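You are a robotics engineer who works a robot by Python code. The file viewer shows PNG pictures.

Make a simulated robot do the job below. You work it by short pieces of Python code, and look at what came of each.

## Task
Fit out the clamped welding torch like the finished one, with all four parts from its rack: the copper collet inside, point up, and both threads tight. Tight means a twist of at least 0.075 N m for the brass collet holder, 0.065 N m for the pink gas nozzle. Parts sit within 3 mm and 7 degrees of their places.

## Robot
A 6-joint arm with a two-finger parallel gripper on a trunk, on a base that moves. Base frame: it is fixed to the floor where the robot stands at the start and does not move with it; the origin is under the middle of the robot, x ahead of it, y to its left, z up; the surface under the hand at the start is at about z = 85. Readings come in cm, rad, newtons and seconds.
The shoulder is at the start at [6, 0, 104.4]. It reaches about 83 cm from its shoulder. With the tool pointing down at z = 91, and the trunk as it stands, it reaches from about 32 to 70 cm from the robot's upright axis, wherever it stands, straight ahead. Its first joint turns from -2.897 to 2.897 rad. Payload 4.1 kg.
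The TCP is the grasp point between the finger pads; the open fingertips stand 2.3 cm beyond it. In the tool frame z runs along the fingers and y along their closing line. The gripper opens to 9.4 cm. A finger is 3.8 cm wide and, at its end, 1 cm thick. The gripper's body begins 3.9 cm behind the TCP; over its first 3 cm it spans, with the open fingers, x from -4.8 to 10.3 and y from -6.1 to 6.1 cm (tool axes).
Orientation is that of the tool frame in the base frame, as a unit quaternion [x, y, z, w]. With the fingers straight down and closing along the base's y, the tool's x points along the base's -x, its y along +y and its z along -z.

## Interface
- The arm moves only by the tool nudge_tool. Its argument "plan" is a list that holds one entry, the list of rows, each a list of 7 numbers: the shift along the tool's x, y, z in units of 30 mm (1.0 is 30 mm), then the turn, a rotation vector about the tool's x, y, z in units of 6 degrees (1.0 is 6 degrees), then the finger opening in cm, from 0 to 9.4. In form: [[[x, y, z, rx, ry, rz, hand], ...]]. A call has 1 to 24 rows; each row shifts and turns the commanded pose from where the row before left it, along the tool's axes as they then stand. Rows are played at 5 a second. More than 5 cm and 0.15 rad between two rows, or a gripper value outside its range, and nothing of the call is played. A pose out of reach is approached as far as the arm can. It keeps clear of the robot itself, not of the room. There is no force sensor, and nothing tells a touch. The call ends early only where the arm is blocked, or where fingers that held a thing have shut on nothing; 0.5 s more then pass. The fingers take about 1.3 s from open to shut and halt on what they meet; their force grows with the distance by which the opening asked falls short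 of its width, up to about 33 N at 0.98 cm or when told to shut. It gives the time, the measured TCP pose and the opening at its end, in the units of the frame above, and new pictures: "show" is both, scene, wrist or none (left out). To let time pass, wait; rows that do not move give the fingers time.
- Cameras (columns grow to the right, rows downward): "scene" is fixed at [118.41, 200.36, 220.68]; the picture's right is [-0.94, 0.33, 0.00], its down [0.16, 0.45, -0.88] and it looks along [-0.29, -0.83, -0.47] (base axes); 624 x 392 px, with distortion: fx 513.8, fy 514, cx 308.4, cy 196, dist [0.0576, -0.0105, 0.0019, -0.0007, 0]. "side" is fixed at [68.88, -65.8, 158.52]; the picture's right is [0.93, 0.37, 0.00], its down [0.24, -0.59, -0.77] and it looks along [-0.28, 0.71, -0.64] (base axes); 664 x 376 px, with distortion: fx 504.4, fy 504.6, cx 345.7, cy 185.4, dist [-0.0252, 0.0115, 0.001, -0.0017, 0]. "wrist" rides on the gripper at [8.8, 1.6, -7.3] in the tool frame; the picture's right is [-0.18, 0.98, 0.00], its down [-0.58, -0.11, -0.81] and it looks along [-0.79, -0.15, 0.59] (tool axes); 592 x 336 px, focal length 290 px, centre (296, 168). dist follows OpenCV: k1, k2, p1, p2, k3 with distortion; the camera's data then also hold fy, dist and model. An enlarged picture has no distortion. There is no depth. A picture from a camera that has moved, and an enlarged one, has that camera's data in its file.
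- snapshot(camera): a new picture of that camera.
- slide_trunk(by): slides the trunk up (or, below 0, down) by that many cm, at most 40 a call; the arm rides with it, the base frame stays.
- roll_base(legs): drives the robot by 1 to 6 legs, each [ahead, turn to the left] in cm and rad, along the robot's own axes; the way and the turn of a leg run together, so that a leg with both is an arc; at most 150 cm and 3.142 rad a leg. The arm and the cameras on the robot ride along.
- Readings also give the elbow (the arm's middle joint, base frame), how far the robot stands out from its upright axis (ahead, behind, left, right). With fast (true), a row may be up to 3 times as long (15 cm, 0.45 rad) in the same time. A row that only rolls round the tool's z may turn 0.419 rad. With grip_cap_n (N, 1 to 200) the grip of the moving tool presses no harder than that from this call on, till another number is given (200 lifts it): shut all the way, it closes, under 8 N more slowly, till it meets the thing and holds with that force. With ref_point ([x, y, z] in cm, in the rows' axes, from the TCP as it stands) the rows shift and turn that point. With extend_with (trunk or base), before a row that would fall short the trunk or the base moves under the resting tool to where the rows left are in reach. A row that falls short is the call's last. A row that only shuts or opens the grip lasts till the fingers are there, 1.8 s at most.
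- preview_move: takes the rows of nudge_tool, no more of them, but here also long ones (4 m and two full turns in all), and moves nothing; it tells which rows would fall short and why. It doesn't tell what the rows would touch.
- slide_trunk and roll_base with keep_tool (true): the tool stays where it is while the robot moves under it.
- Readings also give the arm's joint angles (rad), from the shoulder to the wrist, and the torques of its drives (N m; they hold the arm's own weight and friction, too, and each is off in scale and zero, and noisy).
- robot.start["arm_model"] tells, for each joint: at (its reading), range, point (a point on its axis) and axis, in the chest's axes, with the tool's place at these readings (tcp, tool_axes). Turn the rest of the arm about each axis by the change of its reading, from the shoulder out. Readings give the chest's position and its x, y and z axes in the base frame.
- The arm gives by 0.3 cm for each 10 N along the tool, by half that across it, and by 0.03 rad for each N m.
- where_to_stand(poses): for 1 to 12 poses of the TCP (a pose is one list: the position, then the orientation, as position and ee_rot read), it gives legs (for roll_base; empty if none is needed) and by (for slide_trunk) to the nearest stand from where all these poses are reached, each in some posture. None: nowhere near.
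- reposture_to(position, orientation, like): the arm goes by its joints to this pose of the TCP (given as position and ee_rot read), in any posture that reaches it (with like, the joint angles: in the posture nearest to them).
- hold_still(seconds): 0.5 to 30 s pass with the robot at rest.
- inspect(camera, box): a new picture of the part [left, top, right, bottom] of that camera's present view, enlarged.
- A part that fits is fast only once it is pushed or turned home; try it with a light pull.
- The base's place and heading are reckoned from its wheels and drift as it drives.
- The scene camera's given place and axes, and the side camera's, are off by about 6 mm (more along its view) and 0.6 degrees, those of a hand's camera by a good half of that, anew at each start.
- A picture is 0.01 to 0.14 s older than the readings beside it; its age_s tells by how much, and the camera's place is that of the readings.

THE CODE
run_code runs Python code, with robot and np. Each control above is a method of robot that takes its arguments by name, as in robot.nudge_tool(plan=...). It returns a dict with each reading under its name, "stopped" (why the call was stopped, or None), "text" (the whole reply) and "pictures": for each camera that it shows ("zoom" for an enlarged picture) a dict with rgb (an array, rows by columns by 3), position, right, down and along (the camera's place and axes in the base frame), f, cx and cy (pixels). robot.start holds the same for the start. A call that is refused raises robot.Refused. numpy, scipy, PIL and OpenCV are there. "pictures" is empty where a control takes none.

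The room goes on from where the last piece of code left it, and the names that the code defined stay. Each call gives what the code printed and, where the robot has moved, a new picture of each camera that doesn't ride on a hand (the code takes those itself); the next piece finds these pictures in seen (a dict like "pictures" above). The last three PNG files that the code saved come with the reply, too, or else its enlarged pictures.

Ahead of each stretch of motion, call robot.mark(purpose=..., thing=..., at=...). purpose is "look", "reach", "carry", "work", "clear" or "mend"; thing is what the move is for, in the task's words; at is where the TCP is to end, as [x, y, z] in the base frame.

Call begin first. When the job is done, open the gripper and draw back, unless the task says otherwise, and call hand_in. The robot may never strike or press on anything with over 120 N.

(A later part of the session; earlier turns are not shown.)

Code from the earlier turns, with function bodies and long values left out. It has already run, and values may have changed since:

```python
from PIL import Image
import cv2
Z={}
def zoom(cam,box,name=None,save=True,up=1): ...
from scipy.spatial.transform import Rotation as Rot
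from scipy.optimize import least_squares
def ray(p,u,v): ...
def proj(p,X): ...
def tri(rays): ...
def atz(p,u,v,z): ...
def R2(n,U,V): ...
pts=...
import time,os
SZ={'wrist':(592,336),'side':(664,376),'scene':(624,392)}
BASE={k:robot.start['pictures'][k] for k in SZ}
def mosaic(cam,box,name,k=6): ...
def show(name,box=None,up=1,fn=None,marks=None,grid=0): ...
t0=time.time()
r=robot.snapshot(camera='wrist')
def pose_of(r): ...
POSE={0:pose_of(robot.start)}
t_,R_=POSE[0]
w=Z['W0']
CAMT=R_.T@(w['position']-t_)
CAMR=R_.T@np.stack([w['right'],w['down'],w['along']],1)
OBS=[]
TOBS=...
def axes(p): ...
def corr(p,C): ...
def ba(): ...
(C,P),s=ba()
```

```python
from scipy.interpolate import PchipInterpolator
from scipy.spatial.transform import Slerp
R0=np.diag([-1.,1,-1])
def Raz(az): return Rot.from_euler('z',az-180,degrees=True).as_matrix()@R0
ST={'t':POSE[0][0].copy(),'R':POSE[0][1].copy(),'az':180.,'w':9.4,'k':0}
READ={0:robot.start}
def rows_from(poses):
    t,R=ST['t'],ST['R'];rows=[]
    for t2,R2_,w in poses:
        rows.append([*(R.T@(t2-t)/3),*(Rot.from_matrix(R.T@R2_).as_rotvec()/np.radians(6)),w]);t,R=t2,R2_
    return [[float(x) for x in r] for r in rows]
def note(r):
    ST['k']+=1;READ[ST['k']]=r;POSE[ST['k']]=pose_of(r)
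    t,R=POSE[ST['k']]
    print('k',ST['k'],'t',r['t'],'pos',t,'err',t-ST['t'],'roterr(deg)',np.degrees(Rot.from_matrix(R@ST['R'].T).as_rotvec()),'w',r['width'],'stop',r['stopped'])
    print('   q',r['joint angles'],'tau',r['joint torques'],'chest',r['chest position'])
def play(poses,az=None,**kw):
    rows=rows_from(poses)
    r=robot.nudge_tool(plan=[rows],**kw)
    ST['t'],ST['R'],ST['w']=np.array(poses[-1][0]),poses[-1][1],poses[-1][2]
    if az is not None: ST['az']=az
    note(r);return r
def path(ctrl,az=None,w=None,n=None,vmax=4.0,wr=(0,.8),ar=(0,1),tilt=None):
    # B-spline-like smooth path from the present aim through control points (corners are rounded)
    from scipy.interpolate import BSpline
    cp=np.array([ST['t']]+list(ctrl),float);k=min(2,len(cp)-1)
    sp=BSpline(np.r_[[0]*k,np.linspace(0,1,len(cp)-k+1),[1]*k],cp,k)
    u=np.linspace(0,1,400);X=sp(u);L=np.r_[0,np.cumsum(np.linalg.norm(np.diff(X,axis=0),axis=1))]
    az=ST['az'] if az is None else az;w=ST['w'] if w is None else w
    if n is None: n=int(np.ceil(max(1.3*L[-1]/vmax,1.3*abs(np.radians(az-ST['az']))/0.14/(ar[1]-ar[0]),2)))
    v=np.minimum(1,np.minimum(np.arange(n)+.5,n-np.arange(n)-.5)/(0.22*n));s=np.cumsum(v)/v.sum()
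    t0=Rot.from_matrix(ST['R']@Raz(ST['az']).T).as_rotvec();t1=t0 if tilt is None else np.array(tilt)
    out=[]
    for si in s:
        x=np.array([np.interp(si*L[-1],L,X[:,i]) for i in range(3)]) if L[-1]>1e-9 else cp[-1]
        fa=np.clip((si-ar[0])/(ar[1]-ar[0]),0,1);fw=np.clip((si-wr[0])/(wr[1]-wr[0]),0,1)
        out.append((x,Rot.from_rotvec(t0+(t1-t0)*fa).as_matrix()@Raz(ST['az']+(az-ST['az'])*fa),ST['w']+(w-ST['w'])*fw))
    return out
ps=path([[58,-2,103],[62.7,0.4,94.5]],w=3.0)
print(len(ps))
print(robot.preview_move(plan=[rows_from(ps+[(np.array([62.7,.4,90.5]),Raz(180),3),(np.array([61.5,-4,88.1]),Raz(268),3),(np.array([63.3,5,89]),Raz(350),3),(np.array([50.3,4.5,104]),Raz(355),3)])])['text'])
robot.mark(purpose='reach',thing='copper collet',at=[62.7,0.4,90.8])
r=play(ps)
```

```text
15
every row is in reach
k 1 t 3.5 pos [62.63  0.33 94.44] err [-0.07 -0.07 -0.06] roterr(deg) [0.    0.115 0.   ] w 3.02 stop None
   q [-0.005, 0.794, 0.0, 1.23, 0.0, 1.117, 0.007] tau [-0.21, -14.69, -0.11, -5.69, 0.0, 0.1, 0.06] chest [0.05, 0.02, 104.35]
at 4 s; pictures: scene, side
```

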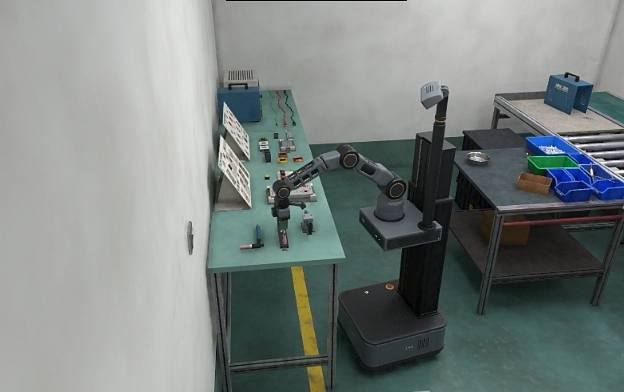

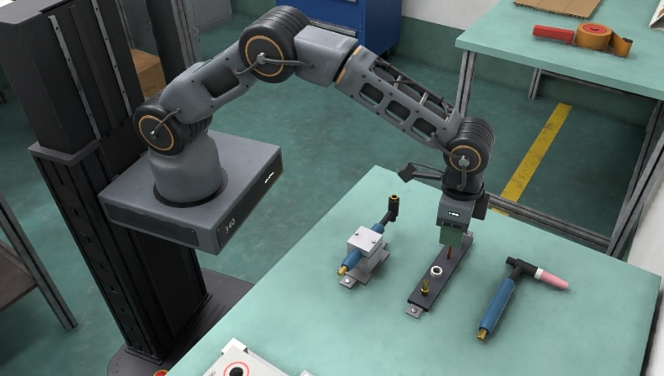

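```python
def mos(cam,box,name=None,k=6):
    name=name or {'wrist':'W','side':'S','scene':'C'}[cam]+str(ST['k'])
    p=mosaic(cam,box,name,k);p['k']=ST['k'];return name
mos('wrist',[0,0,592,240]);mos('side',[380,160,500,280]);mos('scene',[240,190,340,256])
show('W1',up=1/3);show('S1',up=1.5);show('C1',up=2)
```

```text
at 4 s; pictures: W1.png, S1.png, C1.png
```

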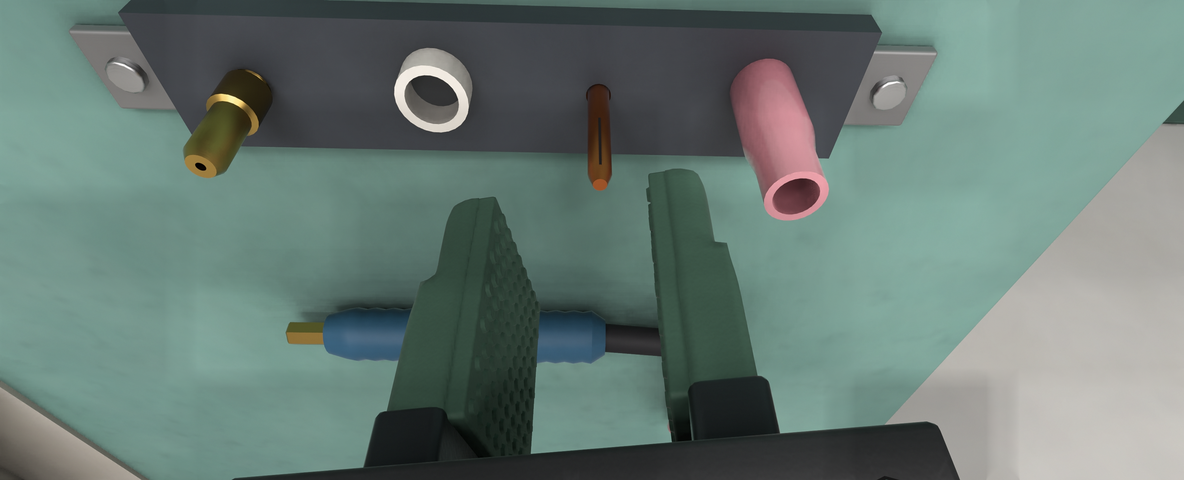

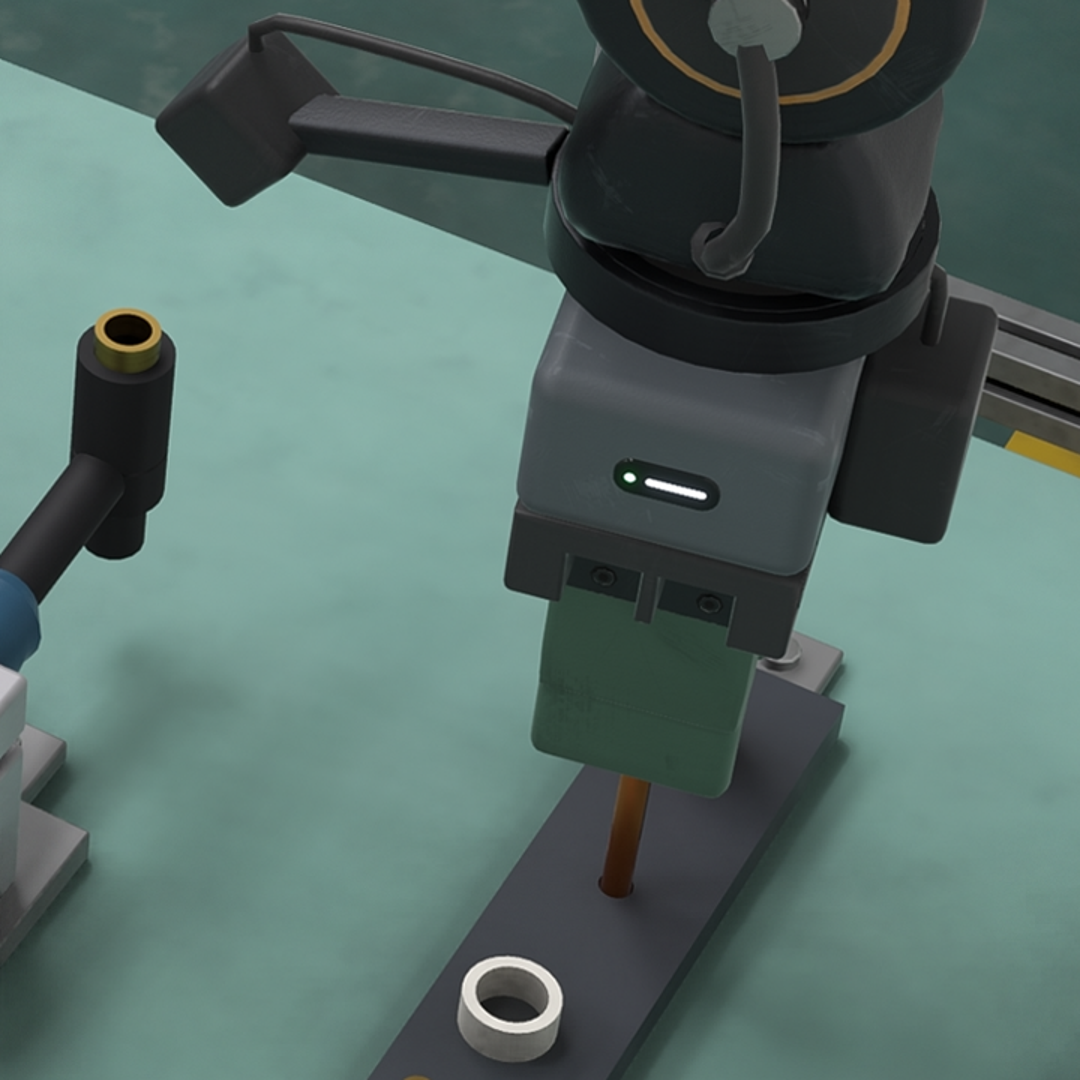

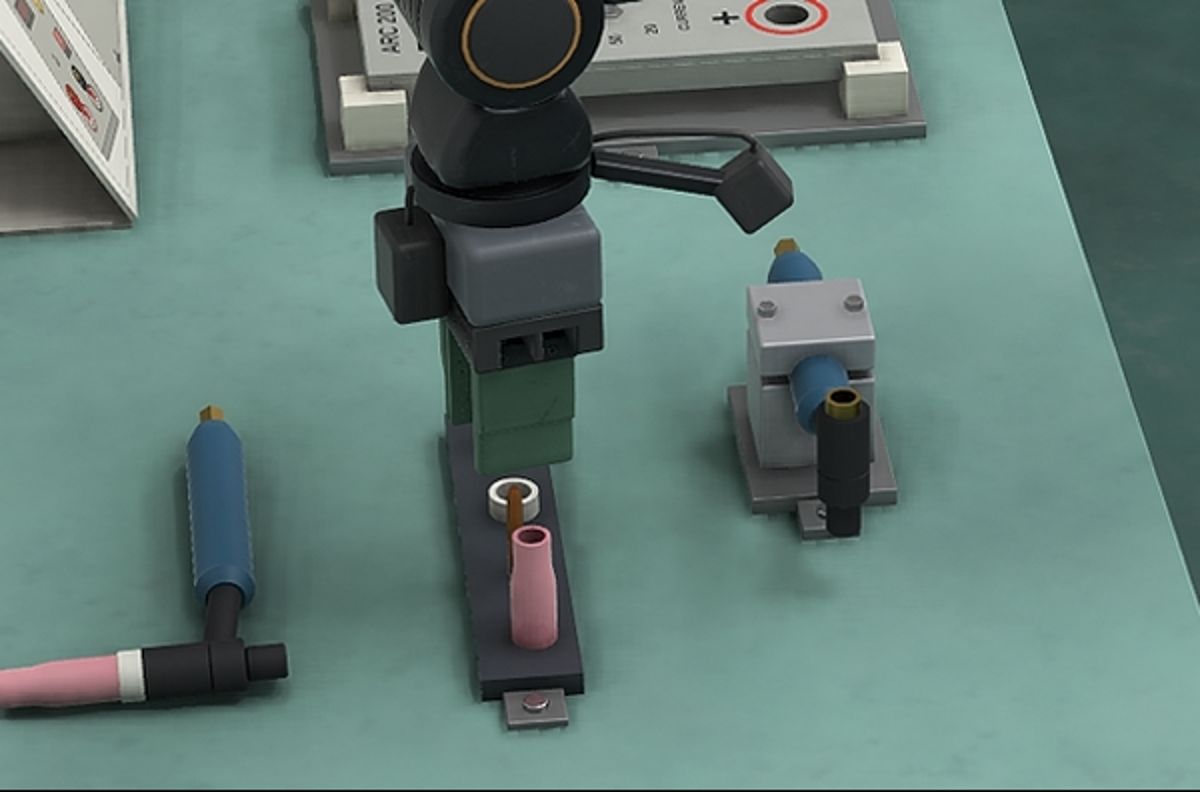

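```python
show('W1',[180,0,1480,600],1,'a');show('W1',[1650,0,2950,700],1,'b');show('S0',[100,50,800,620],2,'c')
```

```text
at 4 s; pictures: a.png, b.png, c.png
```

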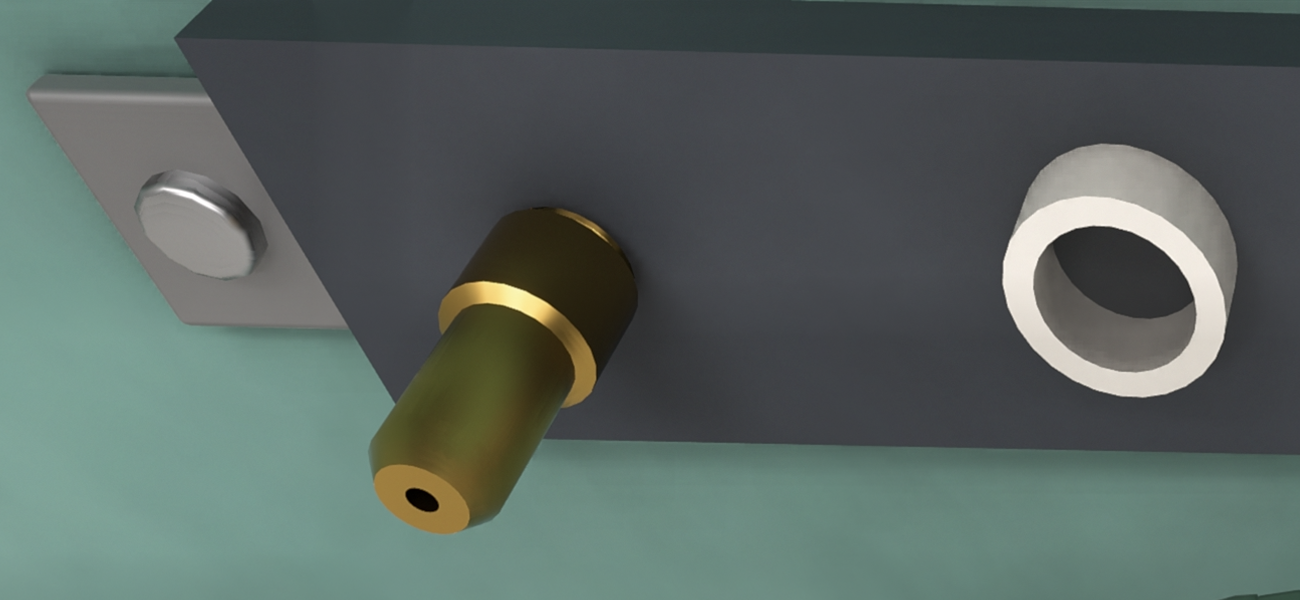

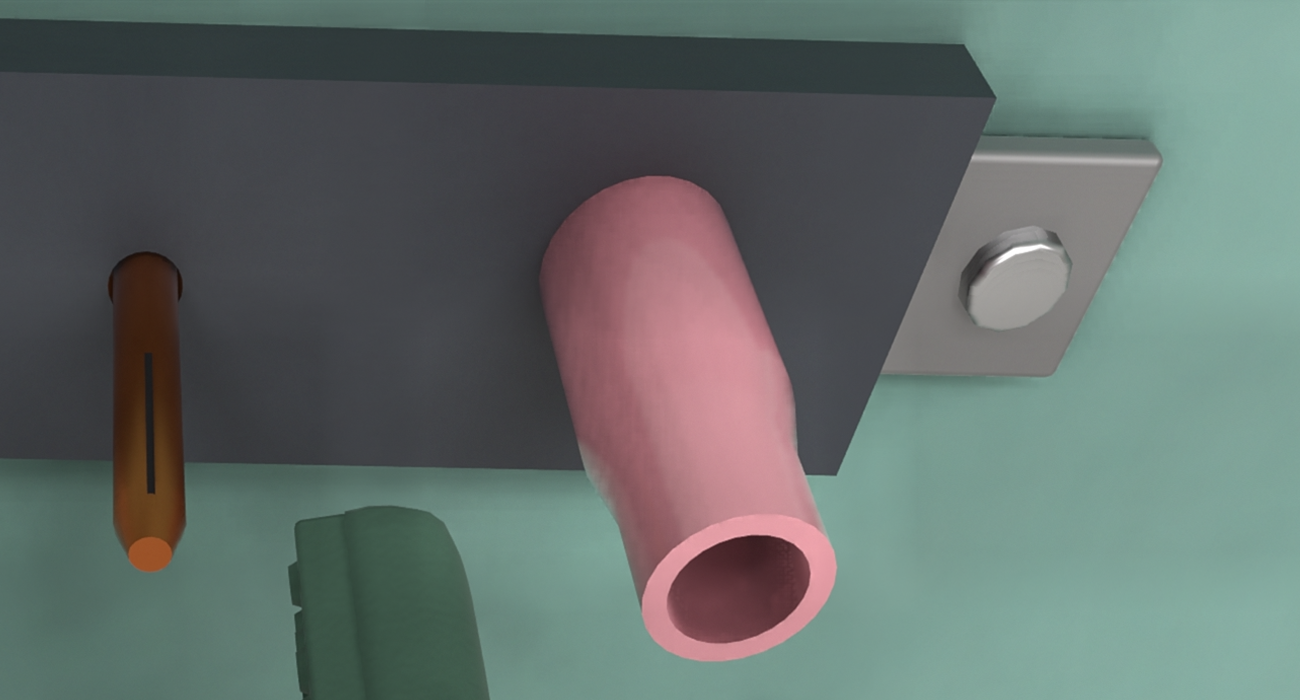

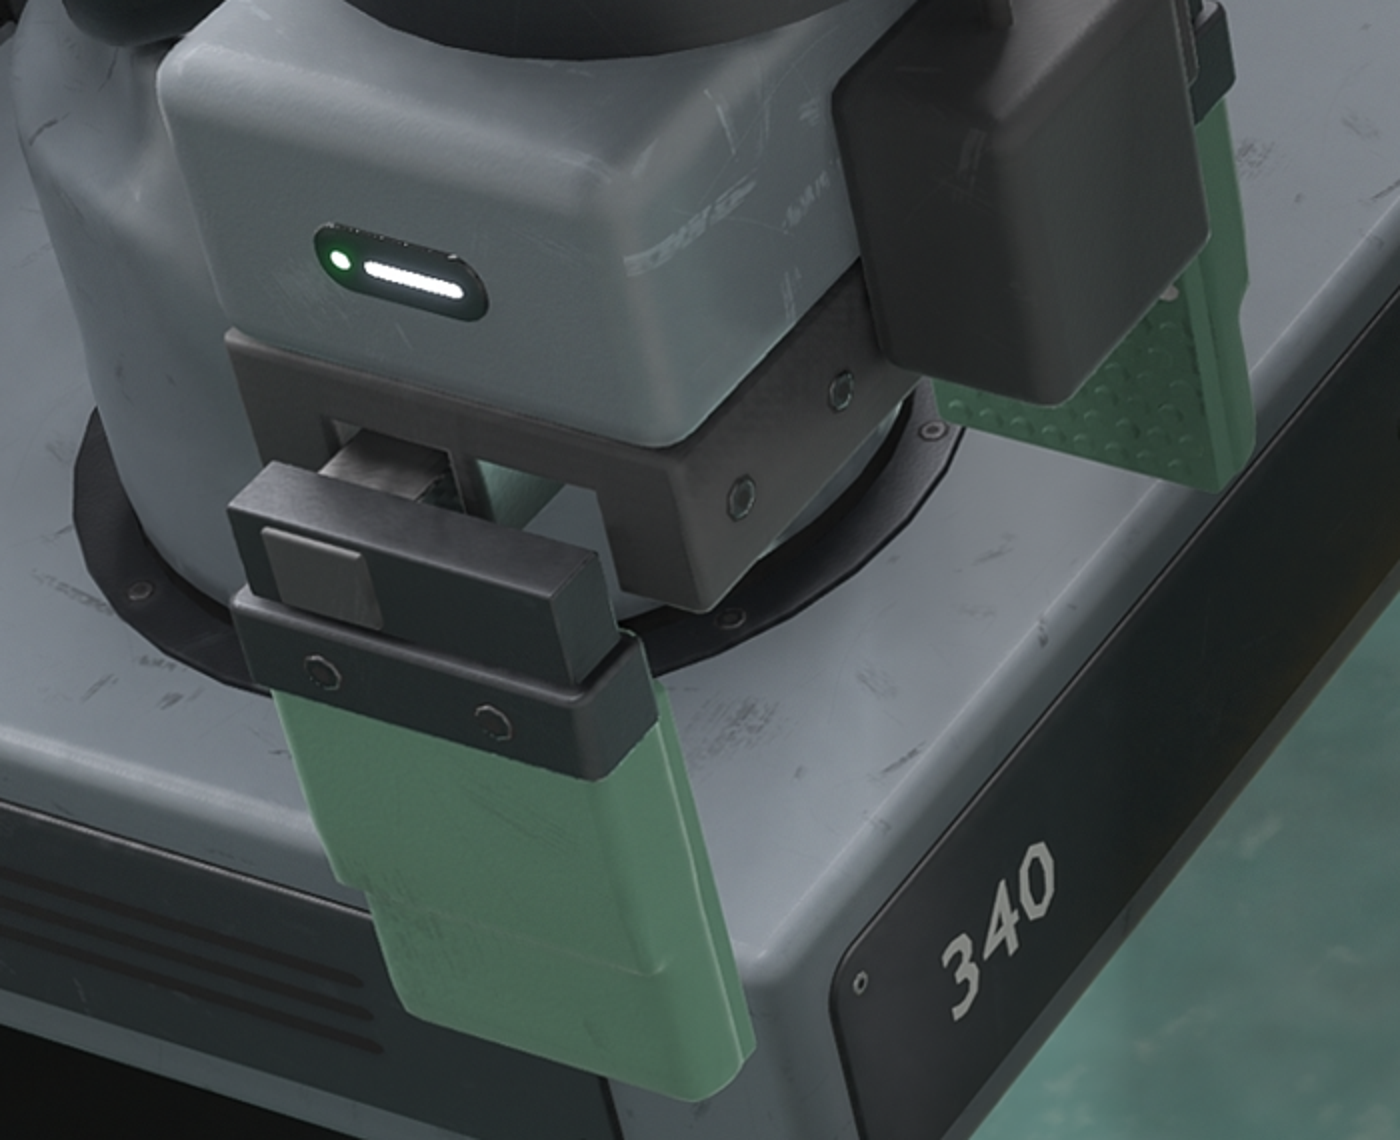

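```python
from scipy.ndimage import map_coordinates,gaussian_filter1d
def basis(nv):
    nv=np.array(nv,float);nv/=np.linalg.norm(nv);a=np.cross([0,1,0],nv);a/=np.linalg.norm(a);return a,np.cross(nv,a),nv
def circ(c,r,nv=(0,0,1),th=None):
    a,b,_=basis(nv);th=np.linspace(0,2*np.pi,72,endpoint=False) if th is None else th
    return np.array(c)+r*(np.outer(np.cos(th),a)+np.outer(np.sin(th),b))
def edges(im,uv,nn,sr):
    s=np.arange(-sr-2,sr+2.01,.25);xy=uv[:,None,:]+s[None,:,None]*nn[:,None,:]
    pr=np.stack([map_coordinates(im[...,c],[xy[...,1]-.5,xy[...,0]-.5],order=1,output=float,mode='nearest') for c in range(3)],-1)
    g=np.linalg.norm(gaussian_filter1d(pr,3,axis=1,order=1),axis=-1);g[:,np.abs(s)>sr]=0
    i=g.argmax(1).clip(1,len(s)-2);j=np.arange(len(uv))
    d=(g[j,i-1]-g[j,i+1])/(2*(g[j,i-1]-2*g[j,i]+g[j,i+1])-1e-9)
    e=uv+(s[i]+.25*d.clip(-1,1))[:,None]*nn
    ok=(uv[:,0]>sr)&(uv[:,1]>sr)&(uv[:,0]<im.shape[1]-sr)&(uv[:,1]<im.shape[0]-sr)
    return e,g[j,i]*ok
DP={}
def tpose(k,DPx=None):
    d=(DP if DPx is None else DPx).get(k,np.zeros(6));t,R=POSE[k]
    return t+d[:3],Rot.from_rotvec(d[3:]).as_matrix()@R
def cam(n,Cx=None,DPx=None):
    p=Z[n];q=dict(p);c=(Cx or C)[p['cam']]
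    if p['cam']=='wrist':
        t,R=tpose(p['k'],DPx);q['position']=t+R@(CAMT+c[:3]);A=R@Rot.from_rotvec(c[3:6]).as_matrix()@CAMR
    else:
        q['position']=p['position']+c[:3];A=Rot.from_rotvec(c[3:6]).as_matrix()@axes(p)
    if len(c)>6: q['f']=p['f']*(1+c[6])
    q['right'],q['down'],q['along']=A.T
    return q
def fitc(n,c,r,uv=None,nv=(0,0,1),arc=None,srs=(5,3,2),fixr=False,q=None):
    q=q or cam(n);c=np.array(c,float)
    if uv is not None:
        o,d=ray(q,*uv);c=o+d*np.linalg.norm(c-o)
    th=np.linspace(0,2*np.pi,96,endpoint=False)
    if arc is not None: # arcs in degrees relative to the side facing the camera
        v=q['position']-c;th=np.arctan2(v[1],v[0])+np.radians(np.concatenate([np.arange(a,b,3.) for a,b in arc]))
    e1,e2,_=basis(c-q['position'])
    for sr in srs:
        uvs=proj(q,circ(c,r,nv,th));tg=proj(q,circ(c,r,nv,th+1e-3))-uvs;tg/=np.linalg.norm(tg,axis=1)[:,None];nn=tg[:,::-1]*[1,-1]
        e,g=edges(q['rgb'],uvs,nn,sr);ok=g>0.25*np.median(g[g>0])
        f=lambda x:((proj(q,circ(c+x[0]*e1+x[1]*e2,r+(0 if fixr else x[2]),nv,th))-e)*nn).sum(1)[ok]
        s=least_squares(f,np.zeros(3),loss='cauchy',f_scale=max(.4,sr/4));c=c+s.x[0]*e1+s.x[1]*e2;r=r+(0 if fixr else s.x[2])
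    return dict(c=c,r=r,uv=proj(q,c),mad=np.median(np.abs(s.fun)),e=e[ok],ang=r/np.linalg.norm(c-q['position']))
t_,R_=POSE[1];w=Z['W1'];print(R_.T@(w['position']-t_),R_.T@axes(w)-CAMR, READ[1]['ee_rot'])
OB={(o[0],o[1]):(o[2],o[3],o[4]) for o in OBS}
for k,u,v in [('rackc1',355,38),('rackc4',2646,98),('rackc3',2487,475.5),('rbolt2',2668,287),('rbolt1',377,230),('hold',602,500),('col',1800.5,554.5),('ring',1294,295),('noz',2389,586)]: OB[k,'W1']=(u,v,3 if 'bolt' in k else 1)
OB['rbolt1','s_hold']=(474/2,701/2,1);OB['rackc4','w_a']=(923/2,488/2,1)
RAD={'head':.515,'noz':.57,'ring':.76,'hold':.12,'col':.19}
for (k,n),(u,v,s_) in list(OB.items()):
    if k in RAD and not (k in('col','hold') and n[0]=='c') and not (k=='col' and n=='w_a'):
        f=fitc(n,P[k],RAD[k],(u,v),srs=(3,2,1.5) if n!='W1' else (6,3,2));print(k,n,f['uv']-[u,v],round(f['r'],3),round(f['mad'],2))
        OB[k,n]=(*f['uv'],.3 if n[0]=='s' else .5)
show('W1',[1300,480,2200,1000],1.4,'a');show('W0',[900,380,2600,1000],.8,'b')
```

```text
[ 8.745  1.63  -7.343] [[ 0.     0.002 -0.001]
 [ 0.     0.     0.   ]
 [-0.001 -0.001 -0.002]] [0.0, 1.0, 0.0, -0.001]
head s_head [ 0.036 -0.09 ] 0.504 0.07
head c_a [0.054 0.799] 0.507 0.1
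noz s_noz [0.202 0.256] 0.547 0.05
noz c_b [-0.132  0.107] 0.545 0.07
col s_noz [ 0.278 -0.055] 0.182 0.08
ring s_hold [0.355 0.226] 0.726 0.05
ring c_b [0.157 0.841] 0.728 0.11
hold s_hold [-0.26  0.18] 0.117 0.02
noz w_a [-0.266  0.466] 0.52 0.11
head w_a [-1.643  4.44 ] 0.504 0.38
hold W1 [0.208 0.206] 0.122 0.12
col W1 [-0.296  0.085] 0.181 0.08
ring W1 [1.501 6.841] 0.735 0.11
noz W1 [-1.025  4.941] 0.551 0.13
at 4 s; pictures: a.png, b.png
```

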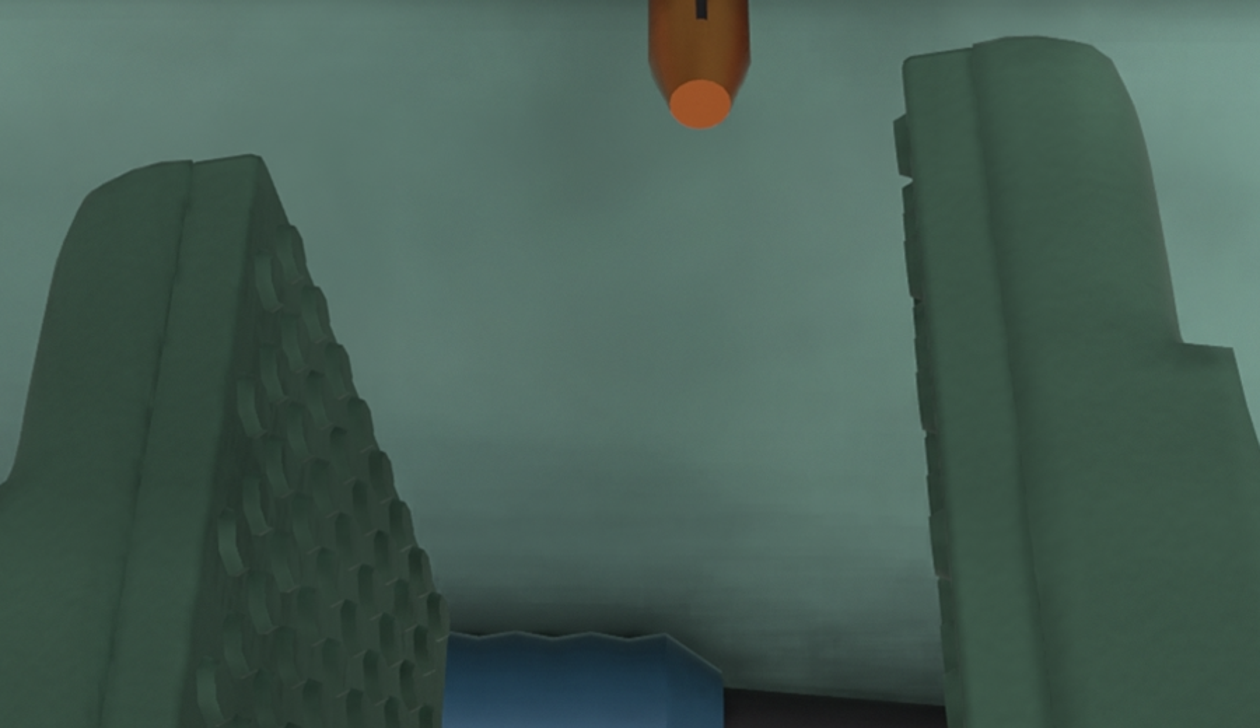

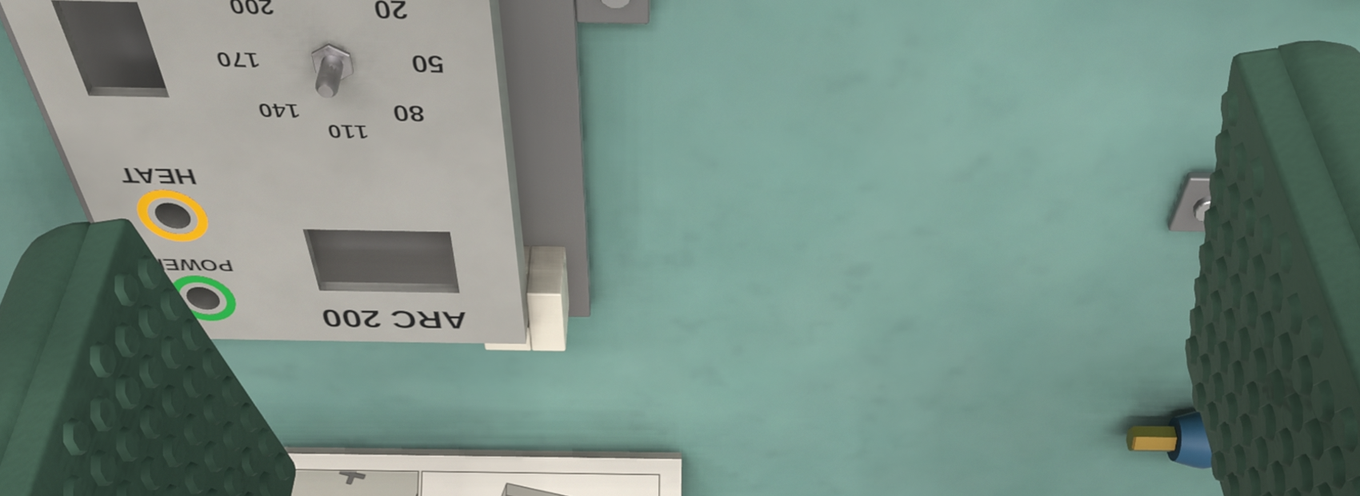

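```python
WC={0:(Z['W0']['position'],axes(Z['W0'])),1:(Z['W1']['position'],axes(Z['W1']))}
def remount():
    global CAMT,CAMR
    CAMR=Rot.from_matrix([pose_of(READ[k])[1].T@WC[k][1] for k in WC]).mean().as_matrix()
    Rs={k:Rot.from_matrix(WC[k][1]@CAMR.T).as_matrix() for k in WC}
    CAMT=np.mean([Rs[k].T@(WC[k][0]-pose_of(READ[k])[0]) for k in WC],0)
    for k in WC: POSE[k]=(WC[k][0]-Rs[k]@CAMT,Rs[k])
remount();print(CAMT,POSE[1][0])
def note(r):
    ST['k']+=1;k=ST['k'];READ[k]=r
    p=r['pictures'].get('wrist') or robot.snapshot(camera='wrist')['pictures']['wrist']
    WC[k]=(np.array(p['position']),axes(p));Z['w%d'%k]=dict(p,cam='wrist',k=k)
    R=Rot.from_matrix(WC[k][1]@CAMR.T).as_matrix();t=WC[k][0]-R@CAMT;POSE[k]=(t,R)
    print('k',k,'t',r['t'],'read',r['position'],'pos',t,'err',t-ST['t'],'roterr(deg)',np.degrees(Rot.from_matrix(R@ST['R'].T).as_rotvec()),'w',r['width'],'stop',r['stopped'])
    print('   q',r['joint angles'],'tau',r['joint torques'],'chest',r['chest position'])
G0=dict(lx=.7,ly=-3.8,lz=-6,a=1,b=1.4,c=-3,e=2.5,y1=3,y2=1.5,h=-4.5,f=1.85,g=.05,g2=.35,tz=2.3)
GS=dict(lx=3,ly=3,lz=3,a=1,b=.5,c=2,e=1,y1=2,y2=2,h=1,f=.06,g=.03,g2=.2,tz=.06)
TF={'led':lambda G,w:[G['lx'],G['ly'],G['lz']]}
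for sx,a in((1,'p'),(-1,'m')):
    for sy,b in((1,'p'),(-1,'m')):
        TF['fs'+a+b]=lambda G,w,sx=sx,sy=sy:[sx*G['a'],sy*(w/2+G['b']),G['c']]
        TF['b1'+a+b]=lambda G,w,sx=sx,sy=sy:[sx*G['e'],sy*G['y1'],G['h']]
        TF['b2'+a+b]=lambda G,w,sx=sx,sy=sy:[sx*G['e'],sy*G['y2'],G['h']]
        TF['pad'+a+b]=lambda G,w,sx=sx,sy=sy:[sx*G['f'],sy*(w/2+G['g']),G['tz']]
        TF['seam'+a+b]=lambda G,w,sx=sx,sy=sy:[sx*G['f'],sy*(w/2+G['g2']),G['tz']]
TB={}
for k,u,v in [('led',341,260),('fspm',322,672),('fsmm',492,723),('b1mm',741,498),('b2mm',841,391)]: TB[k,'S0']=(100+u/2,50+v/2,.7)
TB['padmp','S0']=(100+1217/2,50+494/2,1.5)
for k,u,v in [('led',629.5,477.5),('fspm',604,577),('fsmm',709,604)]: TB[k,'S1']=(u/1.5,v/1.5,.7)
for k,u,v in [('b1pm',251,539),('b2pm',378.5,530.5),('b2pp',729,508.5),('b1pp',892.5,497.5)]: TB[k,'W0']=(u*3,v*3,4)
for k,u,v in [('seampm',192,161),('seampp',973,47),('padpm',259,155),('padpp',904,58)]: TB[k,'W1']=(1300+u/1.4,480+v/1.4,2)
for k,u,v in [('seampm',90,222),('seampp',1279,46),('padpm',129,218),('padpp',1234,53)]: TB[k,'W0']=(900+u/.8,380+v/.8,2.5)
TB['padmm','W0']=(900+296/.8,380+465/.8,5)
G=dict(G0)
def ba(verbose=True):
    global C,P,G,DP,SOL
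    names=sorted({k for k,n in OB if sum(1 for a,b in OB if a==k)>1});ob={kn:v for kn,v in OB.items() if kn[0] in names}
    pics={n for k,n in list(ob)+list(TB)};ks=sorted({Z[n]['k'] for n in pics});gk=list(G0)
    X0=[P[k] if k in P else tri([ray(cam(n),*ob[a,n][:2]) for a,n in ob if a==k])[0] for k in names]
    def un(x):
        i=21+len(gk);j=i+6*len(ks)
        return {'side':x[:7],'scene':x[7:14],'wrist':x[14:21]},dict(zip(gk,x[21:i])),dict(zip(ks,x[i:j].reshape(-1,6))),dict(zip(names,x[j:].reshape(-1,3)))
    def res(x):
        Cx,Gx,Dx,Px=un(x);cs={n:cam(n,Cx,Dx) for n in pics};tp={k:tpose(k,Dx) for k in ks}
        r=[(proj(cs[n],Px[k])-[u,v])/s for (k,n),(u,v,s) in ob.items()]
        for (k,n),(u,v,s) in TB.items():
            kk=Z[n]['k'];t,R=tp[kk];r.append((proj(cs[n],t+R@TF[k](Gx,READ[kk]['width']))-[u,v])/s)
        r+=[Cx['side']/([.6]*3+[.01]*3+[.003]),Cx['scene']/([.6]*3+[.01]*3+[.003]),Cx['wrist']/([.3]*3+[.006]*3+[.003]),[(Gx[g]-G0[g])/GS[g] for g in gk]]
        r+=[Dx[k]/([.01]*3+[.0004]*3) for k in ks]
        r.append([(Px['rackc%d'%i][2]-Px['rackc1'][2])/.01 for i in(2,3,4)])
        return np.concatenate(r)
    c7=lambda c:np.r_[c,0][:7]
    s=least_squares(res,np.r_[c7(C['side']),c7(C['scene']),c7(C['wrist']),[G[g] for g in gk],np.zeros(6*len(ks)),np.ravel(X0)],loss='soft_l1',f_scale=2,x_scale='jac')
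    C,G,DP,Pn=un(s.x);P.update(Pn);SOL=s
    sd=un(np.sqrt(np.diag(np.linalg.inv(s.jac.T@s.jac))))
    if verbose:
        for k in C: print(k,C[k].round(4),sd[0][k])
        print({k:round(float(v),3) for k,v in G.items()})
        for k in names: print(k,P[k],sd[3][k])
        print('dp max',np.abs(list(DP.values())).max(0))
    for kn,e in zip(list(ob)+list(TB),s.fun[:2*(len(ob)+len(TB))].reshape(-1,2)):
        if np.abs(e).max()>2.2: print('big',kn,e)
ba()
```

```text
[ 8.742  1.62  -7.296] [62.637  0.342 94.497]
side [-0.672  0.336 -0.979 -0.006 -0.002 -0.    -0.   ] [0.175 0.173 0.157 0.001 0.002 0.001 0.003]
scene [-0.015 -0.18   0.456  0.004 -0.003  0.009 -0.001] [0.434 0.453 0.466 0.002 0.003 0.001 0.002]
wrist [ 0.66   0.115  0.136 -0.006 -0.004 -0.012  0.002] [0.039 0.013 0.067 0.001 0.001 0.001 0.002]
{'lx': 0.666, 'ly': -4.845, 'lz': -7.492, 'a': 0.989, 'b': 1.519, 'c': -3.263, 'e': 2.636, 'y1': 3.946, 'y2': 2.171, 'h': -4.83, 'f': 1.843, 'g': 0.081, 'g2': 0.428, 'tz': 2.293}
blk [ 37.679 -41.733  88.999] [0.085 0.109 0.195]
boltL [46.321 -5.115 92.246] [0.035 0.037 0.077]
boltR [49.83  -5.811 92.257] [0.036 0.037 0.078]
cbolt [ 47.    -10.984  85.758] [0.052 0.07  0.117]
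col [62.641  0.68  90.044] [0.024 0.013 0.065]
head [50.261  4.704 94.143] [0.027 0.039 0.072]
hold [60.623 -9.097 89.64 ] [0.023 0.019 0.064]
knob [ 53.018 -64.886  86.863] [0.133 0.213 0.18 ]
noz [63.284  5.35  90.74 ] [0.026 0.016 0.065]
pbolt [ 47.985 -30.698  85.743] [0.095 0.054 0.15 ]
rackc1 [ 58.189 -11.13   86.025] [0.028 0.029 0.067]
rackc2 [ 62.075 -11.929  86.024] [0.037 0.039 0.068]
rackc3 [66.156  7.642 86.029] [0.032 0.022 0.067]
rackc4 [62.228  8.438 86.025] [0.03  0.023 0.068]
rbolt1 [ 59.885 -12.688  85.658] [0.033 0.034 0.072]
rbolt2 [64.427  9.209 85.685] [0.048 0.041 0.087]
red [ 38.948 -35.437  89.073] [0.047 0.039 0.087]
ring [61.451 -3.786 86.944] [0.025 0.016 0.065]
dp max [0.001 0.003 0.004 0.    0.    0.   ]
big ('boltR', 'W0') [0.424 2.881]
big ('noz', 'w_a') [-2.411 -0.901]
big ('head', 'w_a') [ 3.848 -1.759]
at 4 s; pictures: none, as the robot has not moved
```

```python
del OB['head','w_a'];OB['noz','w_a']=(*OB['noz','w_a'][:2],1.);OB['boltR','W0']=(*OB['boltR','W0'][:2],3.);OB['boltL','W0']=(*OB['boltL','W0'][:2],3.)
q=cam('W1');print('collet hole',atz(q,1796,285,86.02),atz(cam('s_noz'),580/2,607/2,86.02))
ST['t']=POSE[1][0].copy()
robot.mark(purpose='reach',thing='copper collet',at=[62.62,0.68,91.0])
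r=play(path([[62.62,0.68,93],[62.62,0.68,91.0]],w=1.8,n=4),show='wrist')
mos('wrist',[20,40,500,180]);show('W2',up=.45)
```

```text
collet hole [62.661  0.692 86.02 ] [62.674  0.693 86.02 ]
k 2 t 4.7 read [62.63, 0.75, 91.01] pos [62.741  0.831 90.951] err [ 0.121  0.151 -0.049] roterr(deg) [0.089 0.197 0.13 ] w 1.84 stop None
   q [-0.01, 0.843, 0.0, 1.253, 0.0, 1.047, 0.012] tau [0.05, -15.56, -0.24, -5.06, -0.07, 0.05, 0.06] chest [0.07, 0.02, 104.35]
at 5 s; pictures: scene, side, W2.png
```

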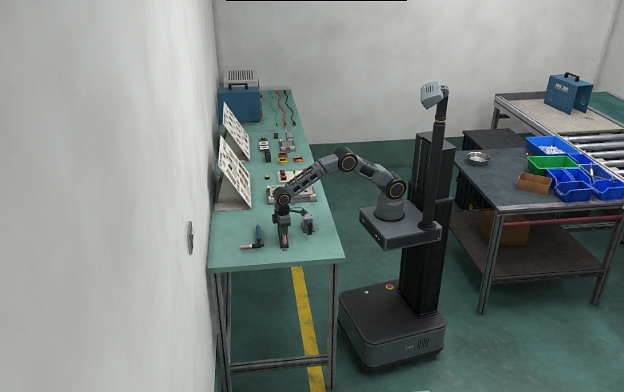

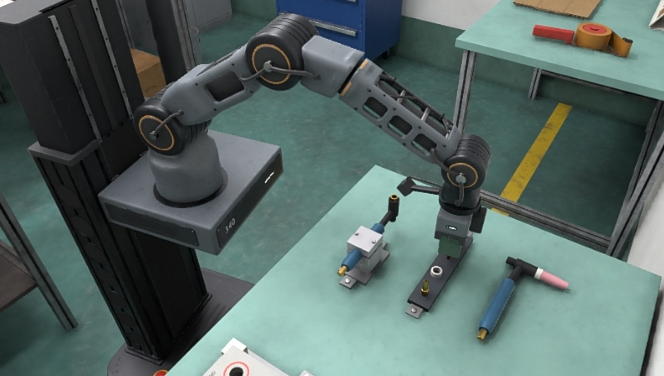

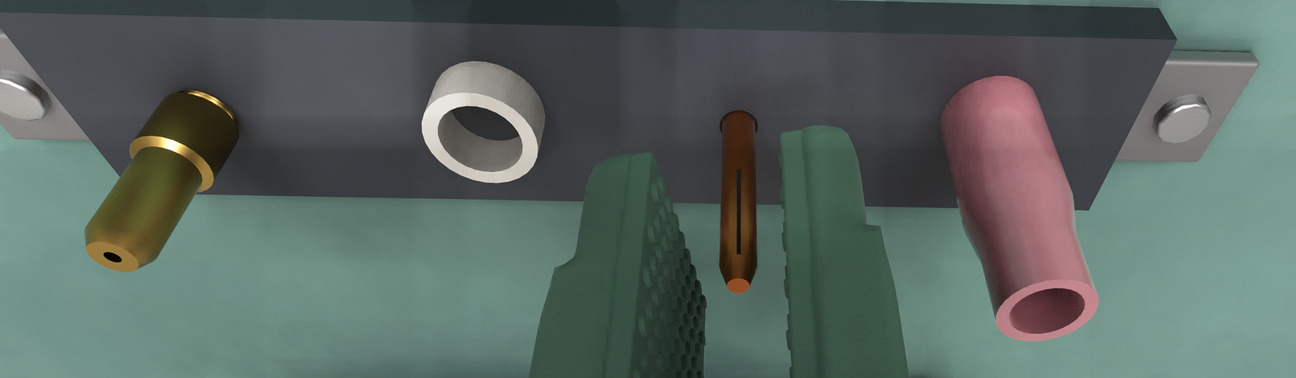

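```python
RAD={'head':.505,'noz':.548,'ring':.73,'hold':.12,'col':.181}
def addc(n,k,uv=None,s=.5,srs=(8,4,2),**kw):
    f=fitc(n,P[k],RAD[k],uv,srs=srs,**kw);print(k,n,'uv',f['uv'],'vs pred',f['uv']-proj(cam(n),P[k]),'r',round(f['r'],3),'mad',round(f['mad'],2));OB[k,n]=(*f['uv'],s);return f
def corner(n,k,ka,kb,uv=None,L=(6,45),s=.5):
    q=cam(n);c0=proj(q,P[k]);c=c0 if uv is None else np.array(uv,float)
    for sr in (6,3):
        ls=[]
        for kk in(ka,kb):
            d=proj(q,P[k]+.01*(P[kk]-P[k]))-c0;d/=np.linalg.norm(d);nn=d[::-1]*[1,-1]
            e,g=edges(q['rgb'],c+np.outer(np.linspace(*L,25),d),np.tile(nn,(25,1)),sr);ls.append((nn,np.median(e@nn)))
        c=np.linalg.solve([l[0] for l in ls],[l[1] for l in ls])
    print(k,n,c,'vs pred',c-c0);OB[k,n]=(*c,s)
def rc(n,i,uv=None,**kw): corner(n,'rackc%d'%i,'rackc%d'%(i%4+1),'rackc%d'%((i-2)%4+1),uv,**kw)
for k,u,v in [('hold',113,257),('ring',481,140),('col',738,286),('noz',1047,313)]: addc('W2',k,(u/.45,v/.45))
rc('W2',4,(1177/.45,39/.45));rc('W2',3,(1089/.45,210/.45),L=(5,28))
rc('W1',1);rc('W1',4);rc('W1',3,L=(5,26))
def pnp(n,keys=None):
    k=Z[n]['k'];ob={a:v for (a,b),v in OB.items() if b==n and (keys is None or a in keys)}
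    def res(x):
        q=cam(n,None,{k:x});return np.concatenate([(proj(q,P[a])-v[:2])/v[2] for a,v in ob.items()]+[x/([.05]*3+[.0015]*3)])
    s=least_squares(res,np.zeros(6),loss='soft_l1',f_scale=2);DP[k]=s.x;t,R=tpose(k)
    print('pnp',n,t,'rot',np.degrees(Rot.from_matrix(R@Raz(ST['az']).T).as_rotvec()),'res',s.fun.round(1));return t,R
pnp('W1');pnp('W2')
print(Z['W2']['position'],Z['w2']['position'],READ[2]['ee_rot'])
AM=robot.start['arm_model']
def fk(r):
    t=np.array(AM['tcp'],float);R=np.array(AM['tool_axes']).T
    for i in range(6,-1,-1):
        a=np.array(AM['axis'][i],float)
        if not a.any(): continue
        M=Rot.from_rotvec(a/np.linalg.norm(a)*(r['joint angles'][i]-AM['at'][i])).as_matrix();p=np.array(AM['point'][i]);t=p+M@(t-p);R=M@R
    return t+[0,0,104.35],R
for k in range(3): print(fk(READ[k])[0],READ[k]['position'],POSE[k][0],READ[k]['robot x, y, heading'])
```

```text
hold W2 uv [250.446 571.834] vs pred [37.45  -2.294] r 0.121 mad 0.13
ring W2 uv [1068.09   312.034] vs pred [25.893 -0.561] r 0.729 mad 0.16
col W2 uv [1640.581  635.287] vs pred [23.982 -2.665] r 0.18 mad 0.1
noz W2 uv [2325.536  692.961] vs pred [20.51  -2.625] r 0.549 mad 0.11
rackc4 W2 [2616.465   88.564] vs pred [18.974  0.07 ]
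rackc3 W2 [2419.832  467.637] vs pred [15.965 -0.793]
rackc1 W1 [353.308  37.836] vs pred [-1.605 -0.313]
rackc4 W1 [2646.91    97.888] vs pred [ 0.899 -0.115]
rackc3 W1 [2486.441  475.726] vs pred [-0.178  0.755]
pnp W1 [62.639  0.337 94.488] rot [0.009 0.029 0.027] res [ 1.2 -0.1 -1.2  0.3  0.6 -1.4  0.1 -0.  -0.3 -0.1 -1.3  0.   0.3  0.3 -0.2 -0.2  0.6  0.6  0.  -0.1 -0.2  0.  -0.1  0.2]
pnp W2 [62.657  0.675 91.021] rot [-0.046  0.182  0.012] res [-0.7 -0.4  0.6  0.4 -0.   0.3  0.2 -0.1 -0.9  0.6  0.9 -1.  -1.7 -3.1  1.4 -1.6 -0.2 -1.4]
[54.02  2.42 98.28] [54.02  2.42 98.28] [0.0, 1.0, 0.0, -0.001]
[ 34.223 -26.024 114.522] [34.25, -25.98, 114.5] [ 34.243 -25.992 114.443] [0.15, 0.11, -0.001]
[62.682  0.287 94.467] [62.63, 0.33, 94.44] [62.637  0.342 94.497] [0.15, 0.11, -0.001]
[62.651  0.571 90.966] [62.63, 0.75, 91.01] [62.741  0.831 90.951] [0.15, 0.11, -0.001]
at 5 s; pictures: none, as the robot has not moved
```

```python
def setpose(k):
    t1,R1=pose_of(READ[k]);t2,R2_=fk(READ[k]);t2=t2+[0,0,READ[k]['chest position'][2]-104.35]
    R3=Rot.from_matrix(WC[k][1]@CAMR.T).as_matrix();R=Rot.from_matrix([R1,R2_,R3]).mean().as_matrix();t3=WC[k][0]-R@CAMT
    POSE[k]=(.45*t1+.3*t2+.25*t3,R)
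for k in range(3): setpose(k)
CMD={}
def note(r):
    ST['k']+=1;k=ST['k'];READ[k]=r;CMD[k]=(ST['t'].copy(),ST['R'].copy())
    p=r['pictures'].get('wrist') or robot.snapshot(camera='wrist')['pictures']['wrist']
    WC[k]=(np.array(p['position']),axes(p));Z['w%d'%k]=dict(p,cam='wrist',k=k);setpose(k);t,R=POSE[k]
    print('k',k,'t',r['t'],'read',r['position'],'pos',t,'err',t-ST['t'],'roterr(deg)',np.degrees(Rot.from_matrix(R@ST['R'].T).as_rotvec()),'w',r['width'],'stop',r['stopped'])
    print('   q',r['joint angles'],'tau',r['joint torques'],'chest',r['chest position'])
def grip(w,**kw): return play([(ST['t'],ST['R'],w)],show='wrist',**kw)
r=grip(0,grip_cap_n=12)
if 0.3<r['width']<0.8:
    robot.mark(purpose='carry',thing='copper collet',at=[50.26,4.7,97.5])
    r=play(path([[62.62,0.68,93],[62.62,0.68,101],[53,3.8,103],[50.26,4.7,100.9]],vmax=3),show='wrist')
    n=mos('wrist',[0,0,400,170]);show(n,up=.5);n=mos('side',[340,150,450,255]);show(n,up=1.5)
```

```text
k 3 t 6.5 read [62.63, 0.78, 91.05] pos [62.676  0.77  91.031] err [0.056 0.09  0.031] roterr(deg) [0.023 0.14  0.086] w 0.53 stop None
   q [-0.012, 0.843, 0.0, 1.251, 0.0, 1.049, 0.012] tau [0.22, -15.22, -0.05, -5.27, -0.04, 0.12, 0.04] chest [0.06, 0.02, 104.35]
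k 4 t 8.9 read [50.27, 4.72, 100.87] pos [ 50.28    4.709 100.847] err [ 0.02   0.009 -0.053] roterr(deg) [-0.024  0.088  0.064] w 0.53 stop None
   q [-0.106, 0.337, 0.0, 1.77, 0.0, 1.037, 0.106] tau [0.54, -10.5, -0.19, -5.3, -0.02, 0.18, 0.02] chest [0.07, 0.03, 104.35]
at 9 s; pictures: scene, side, W4.png, S4.png
```

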